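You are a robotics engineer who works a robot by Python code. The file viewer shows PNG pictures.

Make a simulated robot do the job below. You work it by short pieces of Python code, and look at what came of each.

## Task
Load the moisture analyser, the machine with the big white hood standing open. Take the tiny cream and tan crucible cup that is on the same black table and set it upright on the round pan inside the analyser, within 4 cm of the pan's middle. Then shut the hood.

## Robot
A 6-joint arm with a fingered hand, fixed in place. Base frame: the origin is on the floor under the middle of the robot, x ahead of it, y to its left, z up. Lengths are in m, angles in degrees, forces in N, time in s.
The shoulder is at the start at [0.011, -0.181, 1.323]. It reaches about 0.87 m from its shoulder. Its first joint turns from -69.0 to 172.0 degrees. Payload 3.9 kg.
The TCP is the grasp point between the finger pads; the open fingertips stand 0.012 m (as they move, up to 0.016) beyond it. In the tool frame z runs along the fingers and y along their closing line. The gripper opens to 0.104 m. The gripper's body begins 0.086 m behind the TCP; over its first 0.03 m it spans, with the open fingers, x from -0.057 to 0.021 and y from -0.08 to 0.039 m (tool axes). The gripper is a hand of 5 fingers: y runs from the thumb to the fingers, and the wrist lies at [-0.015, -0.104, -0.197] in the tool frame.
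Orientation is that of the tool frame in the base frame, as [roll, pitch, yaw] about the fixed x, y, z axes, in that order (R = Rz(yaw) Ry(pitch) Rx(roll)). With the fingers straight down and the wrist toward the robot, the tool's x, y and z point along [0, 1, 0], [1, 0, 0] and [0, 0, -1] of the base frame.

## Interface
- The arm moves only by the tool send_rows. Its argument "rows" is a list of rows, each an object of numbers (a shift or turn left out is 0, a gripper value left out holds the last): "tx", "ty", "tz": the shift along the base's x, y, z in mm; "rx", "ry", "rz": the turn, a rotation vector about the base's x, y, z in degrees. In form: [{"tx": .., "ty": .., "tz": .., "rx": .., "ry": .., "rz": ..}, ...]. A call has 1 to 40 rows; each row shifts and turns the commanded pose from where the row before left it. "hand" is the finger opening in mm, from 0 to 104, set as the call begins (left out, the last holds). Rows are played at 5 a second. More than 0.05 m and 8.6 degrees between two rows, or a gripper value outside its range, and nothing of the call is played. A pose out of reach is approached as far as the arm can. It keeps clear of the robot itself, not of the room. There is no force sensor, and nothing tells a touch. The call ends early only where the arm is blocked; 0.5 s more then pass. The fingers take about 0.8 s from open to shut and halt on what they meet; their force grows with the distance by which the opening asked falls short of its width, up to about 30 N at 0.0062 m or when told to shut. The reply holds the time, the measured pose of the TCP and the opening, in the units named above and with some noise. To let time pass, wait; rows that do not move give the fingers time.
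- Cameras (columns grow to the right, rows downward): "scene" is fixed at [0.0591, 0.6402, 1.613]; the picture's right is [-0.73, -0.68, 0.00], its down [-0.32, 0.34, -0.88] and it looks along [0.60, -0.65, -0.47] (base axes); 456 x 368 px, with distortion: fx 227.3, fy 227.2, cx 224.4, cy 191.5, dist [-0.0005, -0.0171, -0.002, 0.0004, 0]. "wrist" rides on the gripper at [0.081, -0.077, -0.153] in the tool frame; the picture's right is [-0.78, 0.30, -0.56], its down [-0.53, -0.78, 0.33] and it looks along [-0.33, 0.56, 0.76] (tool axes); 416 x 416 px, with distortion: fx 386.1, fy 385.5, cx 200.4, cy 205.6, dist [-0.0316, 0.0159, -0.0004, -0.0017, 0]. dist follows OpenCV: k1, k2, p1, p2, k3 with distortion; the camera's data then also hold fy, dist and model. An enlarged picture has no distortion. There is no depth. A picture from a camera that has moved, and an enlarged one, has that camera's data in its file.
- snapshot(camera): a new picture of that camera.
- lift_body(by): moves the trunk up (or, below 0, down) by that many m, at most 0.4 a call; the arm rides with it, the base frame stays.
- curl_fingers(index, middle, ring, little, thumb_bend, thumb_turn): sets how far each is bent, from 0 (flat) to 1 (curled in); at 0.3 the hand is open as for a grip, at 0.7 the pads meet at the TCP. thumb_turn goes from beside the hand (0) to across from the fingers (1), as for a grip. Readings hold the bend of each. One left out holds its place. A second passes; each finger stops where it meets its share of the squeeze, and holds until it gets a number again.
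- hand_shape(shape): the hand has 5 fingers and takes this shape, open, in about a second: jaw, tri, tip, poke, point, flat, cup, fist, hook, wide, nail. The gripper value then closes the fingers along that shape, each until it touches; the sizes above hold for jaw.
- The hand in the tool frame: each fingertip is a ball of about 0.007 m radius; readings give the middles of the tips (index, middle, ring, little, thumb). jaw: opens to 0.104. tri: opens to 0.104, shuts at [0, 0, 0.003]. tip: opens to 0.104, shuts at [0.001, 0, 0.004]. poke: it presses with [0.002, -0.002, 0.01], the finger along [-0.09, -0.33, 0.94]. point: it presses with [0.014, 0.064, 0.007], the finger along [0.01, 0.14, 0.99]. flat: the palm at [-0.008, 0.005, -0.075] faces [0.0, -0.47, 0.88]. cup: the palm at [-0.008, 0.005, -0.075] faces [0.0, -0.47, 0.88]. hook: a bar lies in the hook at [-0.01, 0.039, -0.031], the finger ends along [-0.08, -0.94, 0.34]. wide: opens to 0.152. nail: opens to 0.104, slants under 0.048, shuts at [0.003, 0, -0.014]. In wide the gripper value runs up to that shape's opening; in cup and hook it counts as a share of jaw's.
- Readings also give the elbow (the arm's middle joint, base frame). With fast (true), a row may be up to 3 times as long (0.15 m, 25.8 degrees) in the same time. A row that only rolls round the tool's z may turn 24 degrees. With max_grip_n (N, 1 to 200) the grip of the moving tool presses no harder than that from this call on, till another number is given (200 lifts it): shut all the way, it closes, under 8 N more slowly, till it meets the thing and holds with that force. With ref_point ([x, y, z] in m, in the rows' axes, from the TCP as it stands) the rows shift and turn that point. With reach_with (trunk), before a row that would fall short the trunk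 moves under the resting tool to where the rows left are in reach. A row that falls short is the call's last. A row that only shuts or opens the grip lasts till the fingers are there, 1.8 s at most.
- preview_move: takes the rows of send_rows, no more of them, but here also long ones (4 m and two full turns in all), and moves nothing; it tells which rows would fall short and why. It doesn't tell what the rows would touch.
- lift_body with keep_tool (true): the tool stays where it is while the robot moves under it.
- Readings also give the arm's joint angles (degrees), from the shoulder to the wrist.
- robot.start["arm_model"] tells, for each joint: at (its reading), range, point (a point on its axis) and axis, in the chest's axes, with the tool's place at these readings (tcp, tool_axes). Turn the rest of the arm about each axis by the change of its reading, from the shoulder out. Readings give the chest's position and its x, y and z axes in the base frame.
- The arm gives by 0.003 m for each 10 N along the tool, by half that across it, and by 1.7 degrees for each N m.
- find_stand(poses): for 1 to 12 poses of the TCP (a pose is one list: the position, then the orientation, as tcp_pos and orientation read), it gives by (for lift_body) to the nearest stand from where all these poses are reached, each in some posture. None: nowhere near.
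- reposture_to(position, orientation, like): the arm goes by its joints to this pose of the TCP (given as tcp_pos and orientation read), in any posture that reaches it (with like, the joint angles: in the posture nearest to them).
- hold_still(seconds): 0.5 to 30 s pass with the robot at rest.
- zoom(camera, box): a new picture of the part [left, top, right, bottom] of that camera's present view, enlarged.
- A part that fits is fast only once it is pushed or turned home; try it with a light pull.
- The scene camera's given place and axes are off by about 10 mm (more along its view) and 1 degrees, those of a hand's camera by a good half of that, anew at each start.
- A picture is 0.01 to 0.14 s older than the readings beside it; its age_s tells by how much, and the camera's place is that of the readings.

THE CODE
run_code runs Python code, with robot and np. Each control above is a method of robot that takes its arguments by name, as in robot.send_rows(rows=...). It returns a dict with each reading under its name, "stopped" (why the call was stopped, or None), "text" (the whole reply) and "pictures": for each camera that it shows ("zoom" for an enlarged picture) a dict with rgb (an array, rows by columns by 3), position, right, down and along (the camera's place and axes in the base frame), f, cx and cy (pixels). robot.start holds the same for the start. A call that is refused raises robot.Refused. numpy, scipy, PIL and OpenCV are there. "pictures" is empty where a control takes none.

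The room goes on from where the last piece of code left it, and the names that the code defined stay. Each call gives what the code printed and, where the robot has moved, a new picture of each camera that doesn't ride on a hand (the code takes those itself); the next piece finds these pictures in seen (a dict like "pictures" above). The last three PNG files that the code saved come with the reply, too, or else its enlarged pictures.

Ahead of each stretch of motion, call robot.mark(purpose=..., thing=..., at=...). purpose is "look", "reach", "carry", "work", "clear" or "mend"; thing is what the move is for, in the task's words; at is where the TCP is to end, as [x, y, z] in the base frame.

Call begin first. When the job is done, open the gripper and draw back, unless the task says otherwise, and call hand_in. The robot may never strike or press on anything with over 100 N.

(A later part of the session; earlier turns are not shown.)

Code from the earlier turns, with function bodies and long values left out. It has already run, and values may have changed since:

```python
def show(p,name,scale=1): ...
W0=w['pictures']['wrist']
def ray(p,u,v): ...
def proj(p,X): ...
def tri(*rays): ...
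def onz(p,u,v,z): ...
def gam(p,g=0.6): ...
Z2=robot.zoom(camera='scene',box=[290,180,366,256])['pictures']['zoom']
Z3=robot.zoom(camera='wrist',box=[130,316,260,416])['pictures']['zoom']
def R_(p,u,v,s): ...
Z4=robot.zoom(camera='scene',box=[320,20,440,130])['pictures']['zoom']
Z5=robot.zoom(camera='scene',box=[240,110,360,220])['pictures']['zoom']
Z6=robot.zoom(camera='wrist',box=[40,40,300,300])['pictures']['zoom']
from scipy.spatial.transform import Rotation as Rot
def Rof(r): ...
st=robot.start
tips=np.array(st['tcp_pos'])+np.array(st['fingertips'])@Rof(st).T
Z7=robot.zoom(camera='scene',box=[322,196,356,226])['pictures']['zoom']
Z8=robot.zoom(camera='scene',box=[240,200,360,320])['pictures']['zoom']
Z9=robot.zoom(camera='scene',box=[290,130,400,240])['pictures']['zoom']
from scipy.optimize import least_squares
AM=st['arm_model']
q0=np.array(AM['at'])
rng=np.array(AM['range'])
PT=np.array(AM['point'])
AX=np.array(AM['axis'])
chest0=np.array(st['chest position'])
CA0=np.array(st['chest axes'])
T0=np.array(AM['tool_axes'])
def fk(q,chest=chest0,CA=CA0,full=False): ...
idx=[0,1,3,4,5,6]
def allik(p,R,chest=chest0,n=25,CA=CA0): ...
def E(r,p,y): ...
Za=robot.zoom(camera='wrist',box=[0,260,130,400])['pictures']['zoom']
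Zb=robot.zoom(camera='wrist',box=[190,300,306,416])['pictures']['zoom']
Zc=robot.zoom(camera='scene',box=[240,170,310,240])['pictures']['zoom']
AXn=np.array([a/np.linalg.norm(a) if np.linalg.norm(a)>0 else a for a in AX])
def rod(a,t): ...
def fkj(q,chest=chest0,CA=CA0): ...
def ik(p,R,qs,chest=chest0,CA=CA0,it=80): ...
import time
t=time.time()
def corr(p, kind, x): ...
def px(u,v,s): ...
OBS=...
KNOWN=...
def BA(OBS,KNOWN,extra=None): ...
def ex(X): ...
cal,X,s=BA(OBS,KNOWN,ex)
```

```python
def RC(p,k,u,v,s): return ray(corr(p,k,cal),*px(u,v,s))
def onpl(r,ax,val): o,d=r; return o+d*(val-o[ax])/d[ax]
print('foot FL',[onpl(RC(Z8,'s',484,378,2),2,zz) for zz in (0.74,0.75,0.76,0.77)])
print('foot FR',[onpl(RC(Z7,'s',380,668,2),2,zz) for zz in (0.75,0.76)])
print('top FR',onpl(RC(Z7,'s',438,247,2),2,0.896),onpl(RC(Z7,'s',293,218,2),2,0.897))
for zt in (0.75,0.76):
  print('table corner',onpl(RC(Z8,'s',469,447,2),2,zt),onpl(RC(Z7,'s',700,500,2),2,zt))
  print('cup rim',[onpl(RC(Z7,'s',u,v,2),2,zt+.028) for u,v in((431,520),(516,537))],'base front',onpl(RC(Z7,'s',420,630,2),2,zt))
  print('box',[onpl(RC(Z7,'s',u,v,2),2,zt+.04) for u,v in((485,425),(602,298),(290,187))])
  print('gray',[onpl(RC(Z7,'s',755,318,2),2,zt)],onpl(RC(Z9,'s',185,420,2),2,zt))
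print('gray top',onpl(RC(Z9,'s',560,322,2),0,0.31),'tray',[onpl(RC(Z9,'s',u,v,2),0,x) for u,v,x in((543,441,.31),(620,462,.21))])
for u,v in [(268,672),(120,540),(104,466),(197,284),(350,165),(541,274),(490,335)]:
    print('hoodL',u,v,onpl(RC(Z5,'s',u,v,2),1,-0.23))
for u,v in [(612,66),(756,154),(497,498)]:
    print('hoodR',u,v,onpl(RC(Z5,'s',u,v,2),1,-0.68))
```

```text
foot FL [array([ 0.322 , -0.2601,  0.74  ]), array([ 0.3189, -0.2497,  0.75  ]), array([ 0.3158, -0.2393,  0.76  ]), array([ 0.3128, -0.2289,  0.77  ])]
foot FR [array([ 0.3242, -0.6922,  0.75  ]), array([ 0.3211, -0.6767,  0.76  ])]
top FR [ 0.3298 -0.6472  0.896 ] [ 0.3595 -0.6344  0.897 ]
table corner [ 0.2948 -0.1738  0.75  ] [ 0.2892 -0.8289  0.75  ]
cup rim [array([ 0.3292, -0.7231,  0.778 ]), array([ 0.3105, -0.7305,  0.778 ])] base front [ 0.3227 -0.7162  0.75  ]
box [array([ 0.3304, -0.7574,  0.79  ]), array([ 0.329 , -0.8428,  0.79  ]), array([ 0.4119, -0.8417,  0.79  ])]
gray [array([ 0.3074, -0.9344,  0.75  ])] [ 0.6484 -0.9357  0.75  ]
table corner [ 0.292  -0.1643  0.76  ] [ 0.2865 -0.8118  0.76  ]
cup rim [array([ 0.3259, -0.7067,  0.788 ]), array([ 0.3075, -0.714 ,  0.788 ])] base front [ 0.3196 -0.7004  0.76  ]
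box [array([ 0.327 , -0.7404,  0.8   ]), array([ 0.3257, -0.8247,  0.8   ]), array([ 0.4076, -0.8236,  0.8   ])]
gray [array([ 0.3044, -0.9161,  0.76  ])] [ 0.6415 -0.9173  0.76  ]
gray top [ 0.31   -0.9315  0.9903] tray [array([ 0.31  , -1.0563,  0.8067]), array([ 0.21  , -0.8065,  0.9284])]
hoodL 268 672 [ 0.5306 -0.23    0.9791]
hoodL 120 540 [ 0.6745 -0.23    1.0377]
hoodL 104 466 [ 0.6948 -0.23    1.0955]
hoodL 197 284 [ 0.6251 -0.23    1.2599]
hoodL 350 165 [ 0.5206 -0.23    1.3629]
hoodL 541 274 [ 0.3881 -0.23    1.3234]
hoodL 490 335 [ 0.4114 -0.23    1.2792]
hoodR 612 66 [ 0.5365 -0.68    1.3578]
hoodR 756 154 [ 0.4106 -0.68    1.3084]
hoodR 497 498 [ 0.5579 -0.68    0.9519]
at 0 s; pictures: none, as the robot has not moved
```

```python
cup=np.array([0.326,-0.707,0.778]); pan=np.array([0.43,-0.445,0.93])
def track(q,poses,chest,CA=CA0):
    out=[]
    for p,R in poses:
        q2,e=ik(p,R,q,chest,CA,it=30)
        if e>1 or np.abs(q2-q).max()>25: return out,False
        q=q2;out.append(q)
    return out,True
def seg(p0,R0,p1,R1,n):
    rv=Rot.from_matrix(R1@R0.T).as_rotvec()
    return [(np.array(p0)+(np.array(p1)-p0)*t,Rot.from_rotvec(rv*t).as_matrix()@R0) for t in np.linspace(0,1,n+1)[1:]]
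Rg=E(180,0,90)
for dz in (-0.12,-0.18,-0.24,-0.30,-0.36,-0.42):
    ch=chest0+[0,0,dz]
    for s_ in allik(cup,Rg,ch,n=50):
        up=cup+[0,0,0.18]
        o,ok=track(s_,seg(cup,Rg,up,Rg,12),ch)
        res=[]
        if ok:
            for yaw in (45,60,75,90,105,120,135):
                o2,ok2=track(o[-1],seg(up,Rg,pan+[0,0,.03],E(180,0,yaw),20)+seg(pan+[0,0,.03],E(180,0,yaw),pan,E(180,0,yaw),3),ch)
                res.append((yaw,len(o2)))
        print(dz,np.round(s_),len(o),np.round(o[-1]) if o else None,res)
for P in (cup,cup+[0,0,.18],pan):
    print(robot.find_stand(poses=[list(P)+[180,0,90]])['text'])
```

```text
-0.12 [  8.  63.   0.  24. -70.  56. 100.] 6 [-26.  82.   0.  45. -37.  47. 108.] []
-0.12 [ -2.  69.   0.  54. 102. -47. -49.] 5 [-33.  94.   0.  60. 145. -37. -56.] []
-0.18 [ -9.  73.   0.  38. -57.  53. 109.] 2 [-26.  82.   0.  45. -37.  47. 108.] []
-0.18 [-22.  86.   0.  62. 126. -39. -48.] 1 [-33.  94.   0.  60. 145. -37. -56.] []
-0.18 [-63.  95.   0.  54.  17.  36.  82.] 2 [-38.  86.   0.  48. -23.  43. 103.] []
by: None
by: 0.0
by: 0.0
at 0 s; pictures: scene
```

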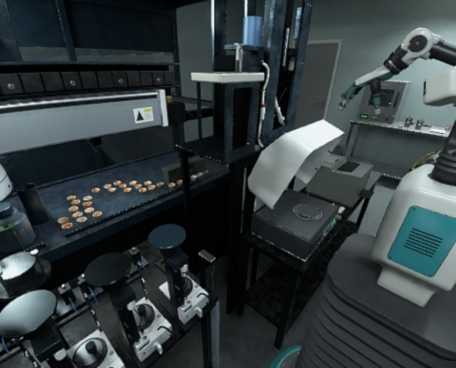

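```python
def Rtool(yaw=90,lx=0,ly=0): return Rot.from_rotvec([np.radians(lx),0,0]).as_matrix()@Rot.from_rotvec([0,np.radians(ly),0]).as_matrix()@E(180,0,yaw)
qa=np.array([-2,69,0,54,102,-47,-49.]); qb=np.array([8,63,0,24,-70,56,100.])
def band(q,R,P):
    # range of height relative to dz=0 trunk
    ch=chest0
    P=np.array([P[0],P[1],0.9])
    q,e=ik(P,R,q,ch)
    if e>1: return None
    o1,_=track(q,[(P+[0,0,.01*k],R) for k in range(1,40)],ch)
    o2,_=track(q,[(P-[0,0,.01*k],R) for k in range(1,40)],ch)
    return round(0.9-.01*len(o2),2),round(0.9+.01*len(o1),2)
for yaw in (75,90,105):
    for lx,ly in ((0,0),(-5,0),(-10,0),(5,0),(0,5),(0,-5),(0,10)):
        print(yaw,lx,ly,band(qa,Rtool(yaw,lx,ly),cup),band(qb,Rtool(yaw,lx,ly),cup))
for dzc in (0,0.03):
  ch=chest0+[0,0,dzc]
  for zz in (0.94,0.96):
    P=np.array([cup[0],cup[1],zz])
    q,e=ik(P,Rg,qa,ch)
    for yaw in (60,75,90,105,120):
        o,ok=track(q,seg(P,Rg,[pan[0],pan[1],zz],Rtool(yaw),20),ch)
        print(dzc,zz,yaw,e<1,len(o),np.round(o[-1]) if o else None)
```

```text
75 0 0 (0.79, 0.93) (0.82, 0.95)
75 -5 0 (0.77, 0.91) (0.79, 0.93)
75 -10 0 (0.75, 0.91) (0.77, 0.92)
75 5 0 (0.82, 0.95) (0.85, 0.97)
75 0 5 (0.8, 0.94) (0.82, 0.96)
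75 0 -5 (0.79, 0.93) (0.82, 0.94)
75 0 10 (0.81, 0.96) (0.83, 0.99)
90 0 0 (0.84, 0.97) (0.87, 0.99)
90 -5 0 (0.81, 0.95) (0.84, 0.96)
90 -10 0 (0.78, 0.93) (0.81, 0.94)
90 5 0 (0.88, 1.01) None
90 0 5 (0.85, 0.99) (0.88, 1.01)
90 0 -5 (0.84, 0.96) (0.87, 0.97)
90 0 10 (0.86, 1.01) (0.89, 1.07)
105 0 0 (0.9, 1.04) None
105 -5 0 (0.86, 1.0) (0.89, 1.02)
105 -10 0 (0.83, 0.96) (0.85, 0.98)
105 5 0 None None
105 0 5 None None
105 0 -5 (0.9, 1.02) None
105 0 10 None None
0 0.94 60 True 2 [-33.  91.   0.  69. 133. -27. -43.]
0 0.94 75 True 3 [-40.  96.   0.  70. 146. -24. -51.]
0 0.94 90 True 4 [-43.  99.   0.  70. 155. -23. -57.]
0 0.94 105 True 6 [-45. 102.   0.  73. 161. -23. -64.]
0 0.94 120 True 20 [ -2.  60.   0.  99.  75. -58. -26.]
0 0.96 60 True 1 [-39.  97.   0.  63. 152. -31. -57.]
0 0.96 75 True 1 [-36.  95.   0.  64. 146. -32. -55.]
0 0.96 90 True 1 [-33.  93.   0.  64. 142. -33. -53.]
0 0.96 105 True 2 [-44. 100.   0.  62. 163. -32. -66.]
0 0.96 120 True 3 [-43. 100.   0.  64. 162. -32. -67.]
0.03 0.94 60 True 5 [-35.  86.   0.  82.  96. -18.  -6.]
0.03 0.94 75 True 20 [ -6.  44.   0. 106.  27. -62.  30.]
0.03 0.94 90 True 20 [ -8.  50.   0. 104.  42. -55.  13.]
0.03 0.94 105 True 20 [ -6.  54.   0. 101.  58. -54.  -8.]
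0.03 0.94 120 True 20 [ -1.  55.   0.  96.  72. -59. -30.]
0.03 0.96 60 True 3 [-36.  92.   0.  73. 129. -22. -36.]
0.03 0.96 75 True 4 [-39.  95.   0.  75. 135. -20. -40.]
0.03 0.96 90 True 6 [-45. 101.   0.  76. 155. -17. -54.]
0.03 0.96 105 True 20 [-56. 124.   0. 102. 131.   9. -20.]
0.03 0.96 120 True 20 [ -2.  58.   0.  98.  74. -59. -27.]
at 0 s; pictures: none, as the robot has not moved
```

```python
HP=np.array([[x,y,z] for x in(-0.058,0.024) for y in(-0.068,0.074) for z in(0.011,-0.129)]+[[0.081,-0.077,-0.153],[0.11,-0.09,-0.17]])
Pa=np.array([0.315,-0.707,0.945]); Ra=Rtool(86)
sols=allik(Pa,Ra,chest0,n=60)
for qq in sols:
    print('sol',np.round(qq))
    for t in np.linspace(0,1,11):
        q=q0+(qq-q0)*t
        p,R,J,pts=fkj(q)
        H=p+HP@R.T
        L=np.array(st['tcp_pos']);d=(Pa-L)/np.linalg.norm(Pa-L)
        print(round(t,1),np.round(p,2),'dev',round(np.linalg.norm(np.cross(p-L,d)),2),'maxx',np.round(H[np.argmax(H[:,0])],2),'wrist',np.round(pts[4],2),'elbow',np.round(pts[2],2))
```

```text
sol [-19.  75.   0.  43. -47.  45. 111.]
0.0 [ 0.27 -0.26  1.49] dev 0.01 maxx [ 0.34 -0.23  1.48] wrist [ 0.16 -0.27  1.69] elbow [-0.11 -0.36  1.58]
0.1 [ 0.32 -0.27  1.5 ] dev 0.05 maxx [ 0.4  -0.27  1.5 ] wrist [ 0.2  -0.32  1.68] elbow [-0.07 -0.4   1.56]
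0.2 [ 0.38 -0.3   1.52] dev 0.11 maxx [ 0.45 -0.33  1.5 ] wrist [ 0.23 -0.37  1.67] elbow [-0.04 -0.43  1.54]
0.3 [ 0.43 -0.35  1.51] dev 0.18 maxx [ 0.49 -0.39  1.48] wrist [ 0.27 -0.43  1.64] elbow [-0.01 -0.45  1.52]
0.4 [ 0.48 -0.42  1.49] dev 0.23 maxx [ 0.51 -0.46  1.42] wrist [ 0.29 -0.49  1.6 ] elbow [ 0.01 -0.47  1.48]
0.5 [ 0.51 -0.5   1.43] dev 0.26 maxx [ 0.52 -0.53  1.49] wrist [ 0.32 -0.54  1.54] elbow [ 0.03 -0.49  1.44]
0.6 [ 0.51 -0.58  1.35] dev 0.27 maxx [ 0.54 -0.57  1.44] wrist [ 0.32 -0.59  1.47] elbow [ 0.04 -0.5   1.4 ]
0.7 [ 0.49 -0.64  1.25] dev 0.24 maxx [ 0.55 -0.56  1.25] wrist [ 0.32 -0.64  1.4 ] elbow [ 0.04 -0.51  1.36]
0.8 [ 0.45 -0.68  1.14] dev 0.18 maxx [ 0.53 -0.64  1.16] wrist [ 0.3  -0.67  1.31] elbow [ 0.04 -0.51  1.31]
0.9 [ 0.39 -0.7   1.04] dev 0.09 maxx [ 0.48 -0.72  1.05] wrist [ 0.26 -0.7   1.23] elbow [ 0.03 -0.51  1.27]
1.0 [ 0.32 -0.71  0.94] dev 0.0 maxx [ 0.39 -0.69  1.07] wrist [ 0.21 -0.71  1.14] elbow [ 0.01 -0.5   1.23]
sol [ -64.  107.    0.   49. -164.  -37.  -83.]
0.0 [ 0.27 -0.26  1.49] dev 0.01 maxx [ 0.34 -0.23  1.48] wrist [ 0.16 -0.27  1.69] elbow [-0.11 -0.36  1.58]
0.1 [ 0.36 -0.31  1.48] dev 0.09 maxx [ 0.44 -0.3   1.48] wrist [ 0.23 -0.31  1.66] elbow [-0.06 -0.38  1.58]
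0.2 [ 0.44 -0.37  1.46] dev 0.17 maxx [ 0.51 -0.37  1.47] wrist [ 0.28 -0.34  1.62] elbow [-0.01 -0.4   1.57]
0.3 [ 0.5  -0.43  1.43] dev 0.24 maxx [ 0.58 -0.44  1.45] wrist [ 0.33 -0.39  1.57] elbow [ 0.03 -0.42  1.56]
0.4 [ 0.55 -0.49  1.38] dev 0.28 maxx [ 0.62 -0.5   1.41] wrist [ 0.37 -0.43  1.5 ] elbow [ 0.07 -0.43  1.54]
0.5 [ 0.57 -0.54  1.33] dev 0.31 maxx [ 0.65 -0.55  1.36] wrist [ 0.39 -0.48  1.43] elbow [ 0.1  -0.45  1.51]
0.6 [ 0.58 -0.59  1.26] dev 0.3 maxx [ 0.65 -0.59  1.29] wrist [ 0.39 -0.53  1.36] elbow [ 0.12 -0.46  1.47]
0.7 [ 0.56 -0.63  1.18] dev 0.27 maxx [ 0.63 -0.62  1.21] wrist [ 0.37 -0.58  1.29] elbow [ 0.13 -0.47  1.44]
0.8 [ 0.51 -0.66  1.09] dev 0.21 maxx [ 0.59 -0.65  1.11] wrist [ 0.33 -0.63  1.22] elbow [ 0.13 -0.48  1.4 ]
0.9 [ 0.43 -0.68  1.01] dev 0.12 maxx [ 0.51 -0.67  1.02] wrist [ 0.28 -0.67  1.17] elbow [ 0.12 -0.49  1.37]
1.0 [ 0.32 -0.71  0.95] dev 0.0 maxx [ 0.39 -0.69  0.93] wrist [ 0.21 -0.71  1.14] elbow [ 0.11 -0.5   1.34]
sol [-34.  91.   0.  62. 141. -31. -52.]
0.0 [ 0.27 -0.26  1.49] dev 0.01 maxx [ 0.34 -0.23  1.48] wrist [ 0.16 -0.27  1.69] elbow [-0.11 -0.36  1.58]
0.1 [ 0.32 -0.2   1.54] dev 0.05 maxx [ 0.4  -0.19  1.54] wrist [ 0.2  -0.31  1.69] elbow [-0.07 -0.39  1.57]
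0.2 [ 0.37 -0.2   1.61] dev 0.11 maxx [ 0.45 -0.2   1.61] wrist [ 0.24 -0.36  1.69] elbow [-0.03 -0.41  1.56]
0.3 [ 0.44 -0.26  1.67] dev 0.2 maxx [ 0.52 -0.27  1.66] wrist [ 0.28 -0.42  1.67] elbow [-0.   -0.43  1.54]
0.4 [ 0.5  -0.37  1.68] dev 0.31 maxx [ 0.57 -0.39  1.66] wrist [ 0.32 -0.49  1.62] elbow [ 0.02 -0.45  1.51]
0.5 [ 0.55 -0.52  1.63] dev 0.39 maxx [ 0.61 -0.52  1.59] wrist [ 0.34 -0.55  1.56] elbow [ 0.04 -0.47  1.48]
0.6 [ 0.57 -0.65  1.52] dev 0.42 maxx [ 0.62 -0.57  1.51] wrist [ 0.35 -0.61  1.48] elbow [ 0.06 -0.49  1.45]
0.7 [ 0.54 -0.74  1.36] dev 0.38 maxx [ 0.61 -0.69  1.38] wrist [ 0.34 -0.65  1.4 ] elbow [ 0.06 -0.5   1.41]
0.8 [ 0.48 -0.78  1.19] dev 0.27 maxx [ 0.56 -0.77  1.22] wrist [ 0.31 -0.69  1.31] elbow [ 0.06 -0.51  1.38]
0.9 [ 0.4  -0.76  1.04] dev 0.13 maxx [ 0.48 -0.79  1.07] wrist [ 0.27 -0.71  1.22] elbow [ 0.05 -0.51  1.34]
1.0 [ 0.32 -0.71  0.94] dev 0.0 maxx [ 0.39 -0.69  0.93] wrist [ 0.21 -0.71  1.14] elbow [ 0.04 -0.51  1.31]
sol [-59.  92.   0.  56.  12.  32.  85.]
0.0 [ 0.27 -0.26  1.49] dev 0.01 maxx [ 0.34 -0.23  1.48] wrist [ 0.16 -0.27  1.69] elbow [-0.11 -0.36  1.58]
0.1 [ 0.33 -0.24  1.49] dev 0.06 maxx [ 0.4  -0.24  1.48] wrist [ 0.22 -0.31  1.67] elbow [-0.06 -0.39  1.58]
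0.2 [ 0.39 -0.25  1.49] dev 0.12 maxx [ 0.46 -0.27  1.46] wrist [ 0.28 -0.35  1.65] elbow [-0.01 -0.41  1.56]
0.3 [ 0.46 -0.28  1.47] dev 0.18 maxx [ 0.51 -0.31  1.42] wrist [ 0.32 -0.4   1.61] elbow [ 0.03 -0.43  1.54]
0.4 [ 0.51 -0.33  1.43] dev 0.23 maxx [ 0.54 -0.35  1.36] wrist [ 0.36 -0.45  1.55] elbow [ 0.06 -0.45  1.51]
0.5 [ 0.55 -0.4   1.37] dev 0.27 maxx [ 0.58 -0.43  1.42] wrist [ 0.39 -0.5   1.48] elbow [ 0.08 -0.47  1.47]
0.6 [ 0.56 -0.47  1.28] dev 0.27 maxx [ 0.59 -0.48  1.36] wrist [ 0.39 -0.55  1.41] elbow [ 0.09 -0.48  1.44]
0.7 [ 0.54 -0.54  1.18] dev 0.24 maxx [ 0.58 -0.46  1.2 ] wrist [ 0.38 -0.59  1.33] elbow [ 0.09 -0.5   1.4 ]
0.8 [ 0.48 -0.61  1.09] dev 0.18 maxx [ 0.57 -0.57  1.11] wrist [ 0.34 -0.64  1.26] elbow [ 0.08 -0.5   1.36]
0.9 [ 0.41 -0.66  1.01] dev 0.1 maxx [ 0.5  -0.67  1.02] wrist [ 0.29 -0.68  1.19] elbow [ 0.06 -0.51  1.33]
1.0 [ 0.31 -0.71  0.94] dev 0.0 maxx [ 0.39 -0.69  0.93] wrist [ 0.21 -0.71  1.14] elbow [ 0.04 -0.51  1.3 ]
at 0 s; pictures: none, as the robot has not moved
```

```python
def sv(q,ch=chest0):
    J=fkj(q,ch)[2]; return round(float(np.sign(np.linalg.det(J))*np.linalg.svd(J)[1][-1]),4)
print('start',sv(q0))
print('start sols',[(np.round(s_).tolist(),sv(s_)) for s_ in allik(fk(q0)[0],fk(q0)[1],n=80)])
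for s_ in sols: print('above',np.round(s_),sv(s_))
for s_ in allik(cup,Ra,chest0+[0,0,-.1],n=60): print('cup',np.round(s_),sv(s_))
for yaw in (30,60,90,120,150):
  for dz in (0.03,-0.05):
    print('pan',yaw,dz,[(np.round(s_).tolist(),sv(s_)) for s_ in allik(pan,Rtool(yaw),chest0+[0,0,dz],n=50)])
```

```text
start -0.1258
start sols [([31.0, 147.0, 0.0, 106.0, -35.0, 71.0, -171.0], -0.1258)]
above [-19.  75.   0.  43. -47.  45. 111.] 0.0213
above [ -64.  107.    0.   49. -164.  -37.  -83.] 0.0153
above [-34.  91.   0.  62. 141. -31. -52.] -0.0117
above [-59.  92.   0.  56.  12.  32.  85.] -0.0175
cup [  8.  61.   0.  23. -70.  52. 102.] 0.0303
cup [ -2.  66.   0.  53.  98. -45. -44.] -0.0377
pan 30 0.03 [([5.0, 24.0, 0.0, 98.0, -8.0, -85.0, 61.0], -0.1164)]
pan 30 -0.05 [([9.0, 54.0, 0.0, 104.0, -158.0, 93.0, -115.0], 0.0864), ([9.0, 29.0, 0.0, 108.0, -3.0, -98.0, 59.0], -0.0902), ([-54.0, 143.0, 0.0, 97.0, -113.0, 37.0, -53.0], -0.0646), ([-52.0, 126.0, 0.0, 116.0, 40.0, -52.0, 143.0], 0.0961)]
pan 60 0.03 [([-3.0, 56.0, 0.0, 94.0, -146.0, 60.0, -140.0], 0.0972), ([-3.0, 36.0, 0.0, 104.0, 13.0, -69.0, 41.0], -0.0991)]
pan 60 -0.05 [([-1.0, 68.0, 0.0, 101.0, -137.0, 65.0, -134.0], 0.0667), ([-2.0, 47.0, 0.0, 114.0, 21.0, -79.0, 47.0], -0.0617), ([-47.0, 131.0, 0.0, 101.0, -134.0, 26.0, -70.0], -0.0371), ([-46.0, 108.0, 0.0, 115.0, 23.0, -41.0, 111.0], 0.059)]
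pan 90 0.03 [([-5.0, 59.0, 0.0, 83.0, -115.0, 45.0, 172.0], 0.0803), ([-7.0, 48.0, 0.0, 103.0, 41.0, -55.0, 12.0], -0.0842), ([-66.0, 125.0, 0.0, 82.0, -91.0, -11.0, -143.0], 0.0215), ([-65.0, 134.0, 0.0, 100.0, 155.0, 21.0, -21.0], -0.0576)]
pan 90 -0.05 [([-12.0, 67.0, 0.0, 112.0, 49.0, -53.0, 26.0], -0.0355), ([-39.0, 97.0, 0.0, 111.0, 37.0, -23.0, 62.0], 0.0259)]
pan 120 0.03 [([3.0, 54.0, 0.0, 69.0, -94.0, 58.0, 121.0], 0.086), ([-0.0, 53.0, 0.0, 94.0, 71.0, -59.0, -31.0], -0.079)]
pan 120 -0.05 [([-48.0, 106.0, 0.0, 89.0, -8.0, 21.0, 91.0], -0.0331), ([1.0, 65.0, 0.0, 78.0, -88.0, 59.0, 131.0], 0.0622), ([-4.0, 68.0, 0.0, 103.0, 80.0, -56.0, -22.0], -0.0464)]
pan 150 0.03 [([19.0, 48.0, 0.0, 52.0, -97.0, 82.0, 87.0], 0.0761), ([15.0, 47.0, 0.0, 78.0, 80.0, -83.0, -69.0], -0.0759)]
pan 150 -0.05 [([-60.0, 118.0, 0.0, 77.0, 10.0, 45.0, 57.0], -0.0685), ([19.0, 54.0, 0.0, 62.0, -93.0, 87.0, 97.0], 0.0752), ([-61.0, 133.0, 0.0, 70.0, -160.0, -51.0, -116.0], 0.0688), ([15.0, 56.0, 0.0, 88.0, 88.0, -85.0, -59.0], -0.068)]
at 0 s; pictures: none, as the robot has not moved
```

```python
def fkb(Q,chest=chest0,CA=CA0):
    Q=np.atleast_2d(Q);n=len(Q)
    R=np.tile(np.array(CA).T,(n,1,1));t=np.tile(np.array(chest,float),(n,1)) if np.ndim(chest)==1 else np.array(chest,float);pts=[];axs=[]
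    for i in idx:
        pts.append(R@PT[i]+t);axs.append(R@AXn[i])
        a=AXn[i];K=np.array([[0,-a[2],a[1]],[a[2],0,-a[0]],[-a[1],a[0],0]]);th=np.radians(Q[:,i]-q0[i])[:,None,None]
        Ri=np.eye(3)+np.sin(th)*K+(1-np.cos(th))*(K@K)
        t=np.einsum('nij,nj->ni',R,PT[i]-Ri@PT[i])+t; R=R@Ri
    p=R@np.array(AM['tcp'])+t; Rt=R@T0.T
    pts=np.stack(pts,1);axs=np.stack(axs,1)
    J=np.concatenate([np.cross(axs,p[:,None]-pts),axs*0.3],2).transpose(0,2,1)
    return p,Rt,J,pts
def svb(J): return np.sign(np.linalg.det(J))*np.linalg.svd(J,compute_uv=False)[:,-1]
BOX=[([0.38,-0.70,0.9],[0.75,-0.21,1.38]),([0.31,-0.68,0],[0.7,-0.23,0.915]),([0.30,-1.3,0],[0.75,-0.91,1.07]),([0.66,-1.0,0],[1.2,0.3,2.5]),([0.27,-1.5,0],[0.8,-0.15,0.82]),([-0.15,-0.14,0],[0.14,0.15,1.68]),([-0.3,-0.27,0],[0.22,0.27,1.0])]
def bdist(P,b):
    lo,hi=np.array(b[0]),np.array(b[1]);d=np.maximum(lo-P,P-hi)
    return np.linalg.norm(np.maximum(d,0),axis=-1)+np.minimum(d.max(-1),0)
HP2=np.array([[0.01,0.06,0],[-0.045,0.06,0],[0,-0.06,0],[-0.015,0.03,-0.08],[-0.015,-0.05,-0.13],[0.09,-0.08,-0.16],[-0.015,-0.104,-0.197]])
def clear(p,R,pts):
    H=p[:,None]+np.einsum('nij,kj->nki',R,HP2)
    H=np.concatenate([H,pts[:,3:5],(pts[:,3:4]+pts[:,4:5])/2],1)
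    return np.stack([bdist(H,b) for b in BOX],-1).min(-1)
def optpath(qs,qe,init,N=20,smin=0.015,cl=0.07,wr=0.0):
    def mk(x):
        Q=np.zeros((N+1,7));Q[0]=qs;Q[-1]=qe;Q[1:-1,idx]=x.reshape(-1,6);return Q
    def f(x):
        Q=mk(x);Qm=np.zeros((2*N+1,7));Qm[::2]=Q;Qm[1::2]=(Q[1:]+Q[:-1])/2
        p,R,J,pts=fkb(Qm)
        s=svb(J);c=clear(p,R,pts)
        return np.r_[(np.diff(Q,axis=0)[:,idx]/30).ravel(),(np.diff(Q,2,axis=0)[:,idx]/10).ravel(),np.diff(p[::2],axis=0).ravel()*8,wr*np.diff(R[::2],axis=0).ravel(),np.maximum(s+smin,0)*300,np.maximum(cl-c,0).ravel()*60]
    lo=np.tile(rng[idx,0]+2,N-1);hi=np.tile(rng[idx,1]-2,N-1)
    x0=np.clip(init[1:-1][:,idx].ravel(),lo+.1,hi-.1)
    s=least_squares(f,x0,bounds=(lo,hi),max_nfev=40,x_scale=10)
    return mk(s.x),s.cost
Pa=np.array([0.315,-0.707,0.925]); Ra=Rtool(86)
qe,e=ik(Pa,Ra,qa);print(qe,e,sv(qe))
N=20;best=[]
g=np.random.default_rng(1)
t0=time.time()
for k in range(10):
    tt=np.linspace(0,1,N+1)[:,None]
    init=q0+(qe-q0)*tt+np.sin(np.pi*tt)*g.normal(0,1,7)*np.array([25,20,0,25,60,40,60])*(k>0)
    Q,c=optpath(q0,qe,init,N,wr=1.5)
    p,R,J,pts=fkb(Q)
    print(k,round(c,1),svb(J).max().round(4),clear(p,R,pts).min().round(3),round(time.time()-t0));best.append((c,Q))
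best.sort(key=lambda a:a[0]);Q=best[0][1];p,R,J,pts=fkb(Q)
for i in range(N+1): print(np.round(Q[i]),p[i].round(2),Rot.from_matrix(R[i]).as_euler('xyz',degrees=True).round(),svb(J)[i].round(3))
```

```text
[-22.5185  81.7533   0.      62.8132 120.617  -34.9999 -43.5489] 0.15675383466149512 -0.0242
0 31.1 -0.0077 0.005 11
1 33.6 -0.0104 0.005 24
2 30.8 -0.0102 0.005 36
3 36.0 -0.0084 0.005 51
4 30.5 -0.0089 0.005 63
5 28.3 -0.011 0.005 75
6 29.9 -0.0103 0.005 88
7 37.7 -0.0081 0.005 101
8 34.4 -0.0086 0.005 112
9 40.9 -0.009 0.005 124
[  31.  147.    0.  106.  -35.   71. -171.] [ 0.27 -0.26  1.49] [180.   0.  90.] -0.126
[  26.  139.    0.  103.  -26.   62. -169.] [ 0.32 -0.23  1.51] [175. -19.  94.] -0.108
[  22.  131.    0.  101.  -17.   53. -168.] [ 0.36 -0.22  1.53] [170. -38.  97.] -0.09
[  18.  123.    0.  100.   -8.   45. -166.] [ 0.39 -0.23  1.55] [165. -57.  99.] -0.073
[  15.  115.    0.  100.    2.   39. -165.] [ 0.42 -0.26  1.58] [157. -76. 105.] -0.057
[  15.  108.    0.  101.   12.   32. -164.] [ 0.44 -0.29  1.59] [   4.  -84. -104.] -0.04
[  16.   99.    0.  101.   22.   24. -163.] [ 0.45 -0.35  1.61] [-13. -64. -91.] -0.025
[  20.   89.    0.  102.   30.   14. -161.] [ 0.47 -0.41  1.61] [-17. -43. -90.] -0.011
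[  27.   76.    0.  100.   38.   -2. -158.] [ 0.51 -0.5   1.58] [-24. -18. -90.] -0.011
[  33.   71.    0.   94.   44.  -13. -154.] [ 0.53 -0.58  1.56] [-30.  -1. -92.] -0.023
[  38.   72.    0.   87.   49.  -20. -149.] [ 0.52 -0.66  1.55] [-35.  13. -96.] -0.03
[  40.   75.    0.   80.   55.  -25. -142.] [ 0.5  -0.73  1.53] [ -39.   28. -102.] -0.03
[  41.   78.    0.   72.   60.  -29. -133.] [ 0.47 -0.8   1.5 ] [ -45.   42. -108.] -0.023
[  38.   80.    0.   66.   66.  -32. -124.] [ 0.45 -0.84  1.44] [ -55.   57. -119.] -0.017
[  33.   81.    0.   62.   73.  -34. -114.] [ 0.44 -0.86  1.37] [ -81.   70. -144.] -0.015
[  26.   82.    0.   59.   80.  -36. -103.] [ 0.43 -0.86  1.29] [-135.   73.  162.] -0.015
[ 18.  82.   0.  57.  88. -37. -91.] [ 0.42 -0.85  1.21] [-170.   62.  127.] -0.015
[  9.  83.   0.  56.  95. -37. -80.] [ 0.4  -0.84  1.14] [179.  48. 111.] -0.015
[ -2.  83.   0.  55. 103. -36. -67.] [ 0.37 -0.82  1.07] [176.  33. 100.] -0.016
[-13.  84.   0.  55. 111. -34. -55.] [ 0.33 -0.8   1.01] [177.  20.  90.] -0.016
[-23.  82.   0.  63. 121. -35. -44.] [ 0.32 -0.71  0.92] [-180.    0.   86.] -0.024
at 0 s; pictures: none, as the robot has not moved
```

```python
P0=fk(q0)[0]
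def legstats(qv,n=16):
    Q=q0+(qv-q0)*np.linspace(0,1,n)[:,None]
    p,R,J,pts=fkb(Q)
    d=p[-1]-p[0];L=np.linalg.norm(d);d/=L
    s=np.clip((p-p[0])@d,0,L)
    dev=np.linalg.norm(p-p[0]-s[:,None]*d,axis=1)
    sink=min(p[0,2],p[-1,2])-p[:,2]
    return p,R,pts,dev,sink
def opt2(init,N=10,zmin=1.44,smin=0.022):
    def mk(x):
        Q=np.zeros((N+1,7));Q[-1]=qe;Q[:-1,idx]=x.reshape(-1,6);return Q
    def f(x):
        Q=mk(x);qv=Q[0]
        p1,R1,pts1,dev,sink=legstats(qv)
        p,R,J,pts=fkb(Q);s=svb(J);c=clear(p,R,pts);c[-1]=1
        return np.r_[(qv-q0)[idx]/30/3,(np.diff(Q,axis=0)[:,idx]/30).ravel(),(np.diff(Q,2,axis=0)[:,idx]/15).ravel(),np.diff(p,axis=0).ravel()*8,np.diff(p1,axis=0).ravel()*10,
          np.diff(R,axis=0).ravel(),np.maximum(s+smin,0)*300,np.maximum(0.07-c,0)*60,np.maximum(0.09-clear(p1,R1,pts1),0)*60,np.maximum(dev-0.17,0)*100,np.maximum(sink-0.02,0)*100,max(zmin-p[0,2],0)*100]
    lo=np.tile(rng[idx,0]+5,N);hi=np.tile(rng[idx,1]-5,N)
    s=least_squares(f,np.clip(init[:-1][:,idx].ravel(),lo+.1,hi-.1),bounds=(lo,hi),max_nfev=50,x_scale=10)
    return mk(s.x),s.cost
res=[];t0=time.time()
for k in range(8):
    qv=np.array([70,75,0,70,50,-60,-60.])+g.normal(0,1,7)*np.array([25,15,0,20,50,30,50])*(k>0)
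    init=qv+(qe-qv)*np.linspace(0,1,11)[:,None]
    Q,c=opt2(init);res.append((c,Q));print(k,round(c,1),np.round(Q[0]),round(time.time()-t0))
res.sort(key=lambda a:a[0]);Q=res[0][1]
p1,R1,pts1,dev,sink=legstats(Q[0]);print(p1.round(2),dev.max(),sink.max())
p,R,J,pts=fkb(Q)
for i in range(len(Q)): print(np.round(Q[i]),p[i].round(2),Rot.from_matrix(R[i]).as_euler('xyz',degrees=True).round(),svb(J)[i].round(3))
```

```text
Traceback (most recent call last):
  File "code14", line 27, in <module>
    Q,c=opt2(init);res.append((c,Q));print(k,round(c,1),np.round(Q[0]),round(time.time()-t0))
        ~~~~^^^^^^
  File "code14", line 21, in opt2
    s=least_squares(f,np.clip(init[:-1][:,idx].ravel(),lo+.1,hi-.1),bounds=(lo,hi),max_nfev=50,x_scale=10)
  File "code14", line 18, in f
    return np.r_[(qv-q0)[idx]/30/3,(np.diff(Q,axis=0)[:,idx]/30).ravel(),(np.diff(Q,2,axis=0)[:,idx]/15).ravel(),np.diff(p,axis=0).ravel()*8,np.diff(p1,axis=0).ravel()*10,
           ~~~~~^^^^^^^^^^^^^^^^^^^^^^^^^^^^^^^^^^^^^^^^^^^^^^^^^^^^^^^^^^^^^^^^^^^^^^^^^^^^^^^^^^^^^^^^^^^^^^^^^^^^^^^^^^^^^^^^^^^^^^^^^^^^^^^^^^^^^^^^^^^^^^^^^^^^^^^^^^^
ValueError: all the input arrays must have same number of dimensions, but the array at index 0 has 1 dimension(s) and the array at index 7 has 2 dimension(s)
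at 0 s; pictures: none, as the robot has not moved
```

```python
def opt2(init,N=10,zmin=1.44,smin=0.022):
    def mk(x):
        Q=np.zeros((N+1,7));Q[-1]=qe;Q[:-1,idx]=x.reshape(-1,6);return Q
    def f(x):
        Q=mk(x);qv=Q[0]
        p1,R1,pts1,dev,sink=legstats(qv)
        p,R,J,pts=fkb(Q);s=svb(J);c=clear(p,R,pts);c[-1]=1
        return np.concatenate([np.ravel(a) for a in [(qv-q0)[idx]/30/3,np.diff(Q,axis=0)[:,idx]/30,np.diff(Q,2,axis=0)[:,idx]/15,np.diff(p,axis=0)*8,np.diff(p1,axis=0)*10,
          np.diff(R,axis=0),np.maximum(s+smin,0)*300,np.maximum(0.07-c,0)*40,np.maximum(0.08-clear(p1,R1,pts1),0)*40,np.maximum(dev-0.17,0)*100,np.maximum(sink-0.02,0)*100,max(zmin-p[0,2],0)*100]])
    lo=np.tile(rng[idx,0]+5,N);hi=np.tile(rng[idx,1]-5,N)
    s=least_squares(f,np.clip(init[:-1][:,idx].ravel(),lo+.1,hi-.1),bounds=(lo,hi),max_nfev=50,x_scale=10)
    return mk(s.x),s.cost
res=[];t0=time.time()
for k in range(8):
    qv=np.array([70,75,0,70,50,-60,-60.])+g.normal(0,1,7)*np.array([25,15,0,20,50,30,50])*(k>0)
    init=qv+(qe-qv)*np.linspace(0,1,11)[:,None]
    Q,c=opt2(init);res.append((c,Q));print(k,round(c,1),np.round(Q[0]),round(time.time()-t0))
res.sort(key=lambda a:a[0]);Q=res[0][1]
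p1,R1,pts1,dev,sink=legstats(Q[0]);print(p1.round(2),dev.max(),sink.max())
p,R,J,pts=fkb(Q)
for i in range(len(Q)): print(np.round(Q[i]),p[i].round(2),Rot.from_matrix(R[i]).as_euler('xyz',degrees=True).round(),svb(J)[i].round(3))
```

```text
0 8.2 [  37.   65.    0.   88.  -17.  -18. -101.] 10
1 8.3 [ 36.  66.   0.  92. -11. -20. -98.] 18
2 8.2 [  37.   65.    0.   87.  -17.  -18. -101.] 28
3 8.2 [  37.   65.    0.   88.  -17.  -18. -101.] 38
4 8.2 [  37.   65.    0.   87.  -17.  -18. -101.] 45
5 8.2 [  37.   65.    0.   88.  -17.  -18. -101.] 50
6 11.5 [  4. 100.   0.  50. -60.  17. -83.] 57
7 8.2 [  37.   65.    0.   88.  -17.  -18. -101.] 64
[[ 0.27 -0.26  1.49]
 [ 0.29 -0.25  1.51]
 [ 0.31 -0.25  1.53]
 [ 0.33 -0.25  1.56]
 [ 0.35 -0.25  1.58]
 [ 0.36 -0.27  1.61]
 [ 0.37 -0.29  1.64]
 [ 0.38 -0.31  1.66]
 [ 0.39 -0.34  1.68]
 [ 0.4  -0.38  1.7 ]
 [ 0.41 -0.42  1.7 ]
 [ 0.42 -0.46  1.7 ]
 [ 0.43 -0.51  1.68]
 [ 0.45 -0.55  1.66]
 [ 0.47 -0.59  1.63]
 [ 0.48 -0.62  1.59]] 0.17079491850391754 0.0
[  37.   65.    0.   88.  -17.  -18. -101.] [ 0.48 -0.62  1.59] [ -22.    9. -109.] -0.022
[ 37.  69.   0.  81.  -3. -21. -95.] [ 0.47 -0.7   1.56] [ -27.   26. -109.] -0.024
[ 37.  72.   0.  75.  11. -23. -90.] [ 0.46 -0.78  1.52] [ -32.   44. -111.] -0.024
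[ 36.  75.   0.  69.  25. -26. -84.] [ 0.44 -0.84  1.46] [ -39.   62. -116.] -0.022
[ 32.  76.   0.  63.  38. -27. -78.] [ 0.43 -0.87  1.38] [ -69.   79. -145.] -0.022
[ 26.  76.   0.  61.  52. -29. -73.] [ 0.43 -0.88  1.29] [-161.   77.  125.] -0.022
[ 18.  77.   0.  59.  65. -30. -67.] [ 0.43 -0.86  1.2 ] [177.  62. 104.] -0.022
[  9.  78.   0.  59.  79. -31. -61.] [ 0.41 -0.84  1.12] [173.  47.  98.] -0.022
[ -1.  80.   0.  58.  92. -32. -55.] [ 0.38 -0.81  1.05] [172.  32.  94.] -0.022
[-11.  81.   0.  59. 106. -33. -49.] [ 0.35 -0.78  0.99] [175.  17.  89.] -0.022
[-23.  82.   0.  63. 121. -35. -44.] [ 0.32 -0.71  0.92] [-180.    0.   86.] -0.024
at 0 s; pictures: none, as the robot has not moved
```

```python
Qapp=Q.copy()
hinge=np.array([0.66,1.037])
def hoodpt(u,v,th,y):
    t=np.radians(th);U=np.array([-np.cos(t),np.sin(t)]);V=np.array([np.sin(t),np.cos(t)])
    a=hinge+u*U+(v-0.142)*V; return np.array([a[0],y,a[1]])
for y in (-0.5,-0.6):
 for yaw in (90,120,150,180):
  for ly in (0,20):
    R=Rtool(yaw,0,ly);ch=chest0+[0,0,0.03]
    out=[]
    for s_ in allik(hoodpt(0.32,0.165,67,y),R,ch,n=16):
        o,ok=track(s_,[(hoodpt(0.32,0.165,th,y),R) for th in np.linspace(67,0,16)[1:]],ch)
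        out.append((np.round(s_).astype(int).tolist(),len(o),np.round(o[-1]).astype(int).tolist() if ok else None, min(abs(sv(a)) for a in o) if ok else None))
    print(y,yaw,ly,[a for a in out if a[2]],len(out))
```

```text
-0.5 90 0 [] 4
-0.5 90 20 [] 0
-0.5 120 0 [] 3
-0.5 120 20 [] 0
-0.5 150 0 [] 0
-0.5 150 20 [] 0
-0.5 180 0 [] 0
-0.5 180 20 [] 0
-0.6 90 0 [] 0
-0.6 90 20 [] 0
-0.6 120 0 [] 0
-0.6 120 20 [] 0
-0.6 150 0 [] 0
-0.6 150 20 [] 0
-0.6 180 0 [] 0
-0.6 180 20 [] 0
at 0 s; pictures: none, as the robot has not moved
```

```python
t0=time.time()
def Rt2(yaw,tilt): # tilt>0: fingers swing toward +y_tool (hand more level)
    return E(180,0,yaw)@Rot.from_rotvec([-np.radians(tilt),0,0]).as_matrix()
print(Rt2(90,30)[:,2])
for dz in (0.03,-0.15,-0.3,-0.42):
 for y in (-0.32,-0.6):
  for yaw in (60,90,120,150):
   for tilt in (0,30,55):
    R=Rt2(yaw,tilt);ch=chest0+[0,0,dz]
    out=[]
    for s_ in allik(hoodpt(0.3,0.17,0,y),R,ch,n=8):
        o,ok=track(s_,[(hoodpt(0.3+0.03*th/67,0.17,th,y),R) for th in np.linspace(0,67,14)[1:]],ch)
        if ok: out.append((np.round(o[-1]).astype(int).tolist(),np.round(s_).astype(int).tolist(), min(abs(sv(a)) for a in o+[s_]),sv(s_)))
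    if out: print(dz,y,yaw,tilt,out)
print(time.time()-t0)
```

```text
[ 0.5   -0.    -0.866]
0.03 -0.32 60 55 [([37, -3, 0, 118, -35, -65, 12], [-33, 14, 0, 122, -84, -38, 95], 0.0388, -0.0639)]
42.27910590171814
at 0 s; pictures: none, as the robot has not moved
```

```python
POLY=np.array([(0,0),(0.372,0),(0.359,0.138),(0.223,0.195),(0.045,0.196),(0,0.155)]);HY=[-0.68,-0.225];HV=0.142
def hooduv(P,th):
    t=np.radians(th);d=P[...,[0,2]]-hinge
    return -d[...,0]*np.cos(t)+d[...,1]*np.sin(t), d[...,0]*np.sin(t)+d[...,1]*np.cos(t)+HV
def hoodsd(P,th):
    u,v=hooduv(P,th);X=np.stack([u,v],-1)
    A=POLY;B=np.roll(POLY,-1,0);e=B-A
    w=X[...,None,:]-A
    t=np.clip((w*e).sum(-1)/(e*e).sum(-1),0,1)
    d=np.linalg.norm(w-t[...,None]*e,axis=-1).min(-1)
    ins=((e[:,0]*w[...,1]-e[:,1]*w[...,0])>0).all(-1)
    d2=np.where(ins,-d,d);dy=np.maximum(HY[0]-P[...,1],P[...,1]-HY[1])
    return np.hypot(np.maximum(d2,0),np.maximum(dy,0))+np.minimum(np.maximum(d2,dy),0)
HB=np.array([[-0.01,0.035,-0.03,.012],[-0.04,0.03,-0.04,.012],[-0.015,0.02,-0.075,.02],[0,-0.03,-0.025,.012],[0,-0.05,-0.07,.018],[-0.015,-0.04,-0.12,.04],[0.085,-0.08,-0.16,.03],[-0.015,-0.104,-0.197,.055]])
def bodypts(p,R,pts):
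    H=p[:,None]+np.einsum('nij,kj->nki',R,HB[:,:3])
    return np.concatenate([H,pts[:,4:5],(pts[:,3:4]+pts[:,4:5])/2,pts[:,2:3]],1),np.r_[HB[:,3],.06,.05,.06]
def opthood(qi,dz,yc,sign=-1,N=8):
    ch=chest0+[0,0,dz];th=np.linspace(67,0,N)
    def f(x):
        Q=np.zeros((N,7));Q[:,idx]=x.reshape(-1,6)
        p,R,J,pts=fkb(Q,ch);u,v=hooduv(p,th)
        B,r=bodypts(p,R,pts)
        c=hoodsd(B,th[:,None])-r
        c2=np.minimum(bdist(B,BOX[3]),np.minimum(bdist(B,([-0.15,-0.14,0],[0.14,0.15,1.68+dz])),bdist(B,BOX[1])))-r
        return np.concatenate([np.ravel(a) for a in [(hoodsd(p,th)-0.01)*300,np.maximum(u-0.34,0)*200,np.maximum(0.27-u,0)*200,np.diff(u)*60,(p[:,1]-yc)*10,np.diff(p[:,1])*200,np.maximum(-0.63-p[:,1],0)*200,np.maximum(0.15-v,0)*200,
             np.maximum(0.012-c,0)*200,np.maximum(0.03-c2,0)*100,np.maximum(0.03-sign*svb(J),0)*200,np.diff(Q,axis=0)[:,idx]/30,np.diff(R,axis=0)*2]])
    lo=np.tile(rng[idx,0]+5,N);hi=np.tile(rng[idx,1]-5,N)
    s=least_squares(f,np.clip(np.tile(qi[idx],N),lo+.1,hi-.1),bounds=(lo,hi),max_nfev=60,x_scale=10)
    Q=np.zeros((N,7));Q[:,idx]=s.x.reshape(-1,6);return Q,s.cost
t0=time.time();HR={}
for dz in (0.03,-0.2,-0.35):
  for yc in (-0.32,-0.58):
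    for name,qi,sg in (('A',[30,50,0,95,40,-60,0],-1),('A2',[70,40,0,80,20,-80,0],-1),('B',[40,60,0,80,-120,70,130],1)):
        Q,c=opthood(np.array(qi,float),dz,yc,sg);HR[(dz,yc,name)]=Q
        p,R,J,pts=fkb(Q,chest0+[0,0,dz])
        print(dz,yc,name,round(c,1),np.round(Q[0]),np.round(Q[-1]),p[0].round(2),p[-1].round(2),R[0][:,2].round(2),R[-1][:,2].round(2))
print(time.time()-t0)
```

```text
0.03 -0.32 A 5.2 [  67.   31.    0.   75.   54. -110.   41.] [  1.  45.   0. 136.  31. -99.  54.] [ 0.59 -0.33  1.31] [ 0.39 -0.33  1.08] [-0.06  0.69 -0.72] [-0.04  0.13 -0.99]
0.03 -0.32 A2 9.5 [  69.   15.    0.   73.  -11. -110.   37.] [   5.   20.    0.  127.  -22. -105.   64.] [ 0.6 -0.4  1.3] [ 0.39 -0.4   1.08] [ 0.11  0.13 -0.99] [ 0.22 -0.1  -0.97]
0.03 -0.32 B 2.1 [  64.   39.    0.   89. -126.  110.   96.] [   8.   58.    0.  108. -104.  102.   99.] [ 0.54 -0.33  1.36] [ 0.33 -0.33  1.06] [ 0.61 -0.38 -0.69] [ 0.13 -0.36 -0.92]
0.03 -0.58 A 2.9 [  83.   41.    0.   54.   22. -102.   15.] [   7.   62.    0.   99.   34. -104.   53.] [ 0.54 -0.58  1.36] [ 0.35 -0.59  1.06] [ 0.15  0.28 -0.95] [-0.38  0.04 -0.92]
0.03 -0.58 A2 2.9 [ 88.  31.   0.  45.  -4. -98. -25.] [   6.   45.    0.  100.   -8. -102.   26.] [ 0.54 -0.59  1.36] [ 0.34 -0.59  1.06] [-0.18 -0.27 -0.95] [-0.5  -0.45 -0.74]
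0.03 -0.58 B 1.3 [  78.   50.    0.   53. -147.  104.   65.] [ 19.  69.   0.  54. -99. 104.  60.] [ 0.54 -0.58  1.36] [ 0.34 -0.58  1.06] [ 0.4  -0.64 -0.65] [ 0.01 -0.26 -0.97]
-0.2 -0.32 A 73.1 [  90.   29.    0.   90.   46. -110.   44.] [  42.   66.    0.  134.   85. -106.   36.] [ 0.53 -0.32  1.37] [ 0.38 -0.31  1.08] [ 0.44  0.59 -0.68] [-0.05  0.02 -1.  ]
-0.2 -0.32 A2 34.1 [110.  16.   0.  31. -49. -94.  61.] [  26.   52.    0.  123.   -6. -110.   25.] [ 0.54 -0.54  1.36] [ 0.39 -0.54  1.08] [ 0.41 -0.29 -0.86] [ 0.01 -0.62 -0.79]
-0.2 -0.32 B 11.3 [  81.   18.    0.  107. -154.  110.   50.] [ 43.  59.   0. 139. -94. 110.  72.] [ 0.53 -0.22  1.36] [ 0.33 -0.22  1.06] [ 0.92 -0.32  0.23] [ 0.92 -0.02 -0.39]
-0.2 -0.58 A 76.4 [119.  33.   0.  28.  -7. -81.  22.] [  33.   61.    0.  105.   11. -110.    2.] [ 0.53 -0.63  1.36] [ 0.37 -0.63  1.07] [ 0.56  0.06 -0.82] [-0.33 -0.58 -0.75]
-0.2 -0.58 A2 11.5 [119.  28.   0.  24. -23. -84.  42.] [  30.   60.    0.  108.    1. -110.   46.] [ 0.53 -0.61  1.36] [ 0.39 -0.61  1.08] [ 0.55  0.01 -0.83] [-0.01 -0.45 -0.89]
-0.2 -0.58 B 79.7 [ 115.   45.    0.   31. -159.   92.   49.] [ 47.  79.   0.  59. -98. 110.  79.] [ 0.54 -0.61  1.36] [ 0.36 -0.61  1.07] [ 0.68 -0.65 -0.35] [ 0.23 -0.37 -0.9 ]
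-0.35 -0.32 A 669.5 [105.  54.   0.  33.  92. -45. -51.] [  17.   88.    0.   30. -159. -110.  167.] [ 0.53 -0.69  1.29] [ 0.33 -0.64  1.07] [0.99 0.1  0.05] [0.7  0.16 0.7 ]
-0.35 -0.32 A2 29.0 [128.  12.   0.  34.  -3. -96. -97.] [  51.   41.    0.  138.    4. -110.  -12.] [ 0.53 -0.43  1.36] [ 0.39 -0.44  1.08] [ 0.61 -0.72 -0.33] [ 0.45 -0.72 -0.54]
-0.35 -0.32 B 136.4 [  63.   19.    0.  111. -159.   54.   25.] [ 69.  58.   0. 139. -93. 110.  70.] [ 0.55 -0.2   1.28] [ 0.33 -0.22  1.05] [ 0.46 -0.13  0.88] [1.   0.02 0.04]
-0.35 -0.58 A 710.7 [104.  54.   0.  33.  90. -44. -42.] [  17.   88.    0.   30. -159. -110.  167.] [ 0.54 -0.69  1.29] [ 0.33 -0.64  1.07] [0.99 0.16 0.04] [0.69 0.16 0.7 ]
-0.35 -0.58 A2 16.4 [ 130.   25.    0.   29.    7.  -81. -109.] [  53.   56.    0.  117.   14. -110.  -34.] [ 0.53 -0.56  1.37] [ 0.38 -0.57  1.08] [ 0.68 -0.71 -0.17] [ 0.05 -0.87 -0.49]
-0.35 -0.58 B 212.1 [  63.   19.    0.  111. -159.   54.   25.] [ 69.  59.   0. 139. -94. 110.  70.] [ 0.55 -0.2   1.28] [ 0.33 -0.22  1.06] [ 0.45 -0.13  0.88] [1.   0.   0.05]
80.52692294120789
at 0 s; pictures: none, as the robot has not moved
```

```python
Pa=np.array([0.315,-0.707,0.94]); Ra=Rtool(88)
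qe,e=ik(Pa,Ra,qb);print(qe,e,sv(qe))
def opt2(init,N=10,zmin=1.44,smin=0.025,sign=1):
    def mk(x):
        Q=np.zeros((N+1,7));Q[-1]=qe;Q[:-1,idx]=x.reshape(-1,6);return Q
    def f(x):
        Q=mk(x);qv=Q[0]
        p1,R1,pts1,dev,sink=legstats(qv)
        p,R,J,pts=fkb(Q);s=svb(J);c=clear(p,R,pts);c[-1]=1
        return np.concatenate([np.ravel(a) for a in [(qv-q0)[idx]/30/4,np.diff(Q,axis=0)[:,idx]/30,np.diff(Q,2,axis=0)[:,idx]/15,np.diff(p,axis=0)*8,np.diff(p1,axis=0)*10,
          np.diff(R,axis=0)*2,np.maximum(smin-sign*s,0)*300,np.maximum(0.08-c,0)*40,np.maximum(0.09-clear(p1,R1,pts1),0)*40,np.maximum(dev-0.17,0)*100,np.maximum(sink-0.02,0)*100,max(zmin-p[0,2],0)*100]])
    lo=np.tile(rng[idx,0]+5,N);hi=np.tile(rng[idx,1]-5,N)
    s=least_squares(f,np.clip(init[:-1][:,idx].ravel(),lo+.1,hi-.1),bounds=(lo,hi),max_nfev=50,x_scale=10)
    return mk(s.x),s.cost
res=[];t0=time.time()
for k in range(8):
    qv=np.array([80,70,0,50,-120,90,60.])+g.normal(0,1,7)*np.array([25,15,0,20,40,20,70])*(k>0)
    init=qv+(qe-qv)*np.linspace(0,1,11)[:,None]
    Q,c=opt2(init);res.append((c,Q));print(k,round(c,1),np.round(Q[0]),round(time.time()-t0))
res.sort(key=lambda a:a[0]);Q=res[0][1]
p1,R1,pts1,dev,sink=legstats(Q[0]);print(p1.round(2),dev.max(),sink.max())
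p,R,J,pts=fkb(Q)
for i in range(len(Q)): print(np.round(Q[i]),p[i].round(2),Rot.from_matrix(R[i]).as_euler('xyz',degrees=True).round(),R[i][:,2].round(2),svb(J)[i].round(3),clear(p,R,pts)[i].min().round(2))
```

```text
[-13.6757  72.1273   0.      39.7678 -52.3168  48.699  108.7317] 0.19723557484854629 0.0259
0 8.1 [ 55.  81.   0.  56. -92.  53.  76.] 7
1 8.1 [ 55.  81.   0.  56. -92.  53.  76.] 12
2 8.1 [ 55.  81.   0.  56. -92.  53.  76.] 19
3 8.1 [ 55.  81.   0.  56. -92.  53.  76.] 26
4 28.6 [ 60.  73.   0.  72. -33. 109. 112.] 31
5 8.1 [ 55.  81.   0.  56. -92.  53.  76.] 40
6 8.1 [ 55.  81.   0.  56. -92.  53.  76.] 48
7 9.4 [  61.   85.    0.   53. -134.   72.   26.] 55
[[ 0.27 -0.26  1.49]
 [ 0.29 -0.27  1.51]
 [ 0.3  -0.29  1.54]
 [ 0.32 -0.32  1.57]
 [ 0.33 -0.35  1.59]
 [ 0.34 -0.38  1.62]
 [ 0.35 -0.42  1.64]
 [ 0.36 -0.47  1.65]
 [ 0.37 -0.51  1.65]
 [ 0.37 -0.56  1.65]
 [ 0.38 -0.6   1.63]
 [ 0.39 -0.64  1.61]
 [ 0.4  -0.68  1.58]
 [ 0.41 -0.7   1.55]
 [ 0.43 -0.72  1.51]
 [ 0.45 -0.73  1.48]] 0.17045539825724926 0.0
[ 55.  81.   0.  56. -92.  53.  76.] [ 0.45 -0.73  1.48] [144.  72.  93.] [ 0.63 -0.74 -0.25] 0.025 0.1
[ 53.  80.   0.  48. -92.  49.  77.] [ 0.45 -0.78  1.44] [143.  65.  86.] [ 0.55 -0.76 -0.33] 0.025 0.08
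[ 51.  79.   0.  41. -91.  47.  79.] [ 0.44 -0.81  1.39] [146.  58.  84.] [ 0.48 -0.76 -0.44] 0.025 0.08
[ 46.  78.   0.  35. -90.  45.  82.] [ 0.43 -0.83  1.32] [152.  51.  84.] [ 0.4  -0.73 -0.55] 0.025 0.08
[ 40.  77.   0.  32. -87.  44.  85.] [ 0.43 -0.84  1.25] [158.  45.  87.] [ 0.35 -0.67 -0.65] 0.025 0.08
[ 33.  76.   0.  31. -83.  44.  88.] [ 0.42 -0.83  1.19] [162.  38.  88.] [ 0.29 -0.6  -0.74] 0.025 0.08
[ 25.  75.   0.  31. -78.  44.  92.] [ 0.41 -0.82  1.14] [165.  32.  88.] [ 0.24 -0.52 -0.82] 0.025 0.08
[ 16.  73.   0.  31. -72.  43.  96.] [ 0.39 -0.8   1.08] [168.  25.  87.] [ 0.19 -0.42 -0.89] 0.026 0.08
[  7.  73.   0.  32. -66.  43. 100.] [ 0.37 -0.79  1.03] [171.  18.  86.] [ 0.13 -0.32 -0.94] 0.026 0.08
[ -3.  73.   0.  33. -60.  43. 105.] [ 0.33 -0.77  0.98] [175.  12.  84.] [ 0.06 -0.21 -0.98] 0.025 0.07
[-14.  72.   0.  40. -52.  49. 109.] [ 0.32 -0.71  0.94] [-180.   -0.   88.] [-0.  0. -1.] 0.026 0.0
at 0 s; pictures: none, as the robot has not moved
```

```python
print('cable end',tri(RC(Z5,'s',203,246,2),RC(Z6,'w',605,180,2)))
print('clip',tri(RC(Z5,'s',168,187,2),RC(Z6,'w',595,55,2)))
print('gland',tri(RC(Z5,'s',338,57,2),RC(W0,'w',952,235,2.5)))
print('bolt',tri(RC(Z5,'s',349,155,2),RC(W0,'w',835,275,2.5)))
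Zd=robot.zoom(camera='scene',box=[170,0,330,140])['pictures']['zoom']; show(gam(Zd,0.6),'zd.png',2)
Ze=robot.zoom(camera='wrist',box=[286,286,416,416])['pictures']['zoom']; show(gam(Ze,0.6),'ze.png',1.5)
```

```text
cable end (array([ 0.6906, -0.3337,  1.2493]), [0.0002082912804898979, 0.00020829128048966176])
clip (array([ 0.693 , -0.2863,  1.3017]), [0.0025548199382769148, 0.002554819938277035])
gland (array([ 0.69  , -0.4843,  1.3937]), [0.024445275253947064, 0.024445275253946963])
bolt (array([ 0.6574, -0.4507,  1.3353]), [0.03288315767821512, 0.03288315767821516])
at 0 s; pictures: zd.png, ze.png
```

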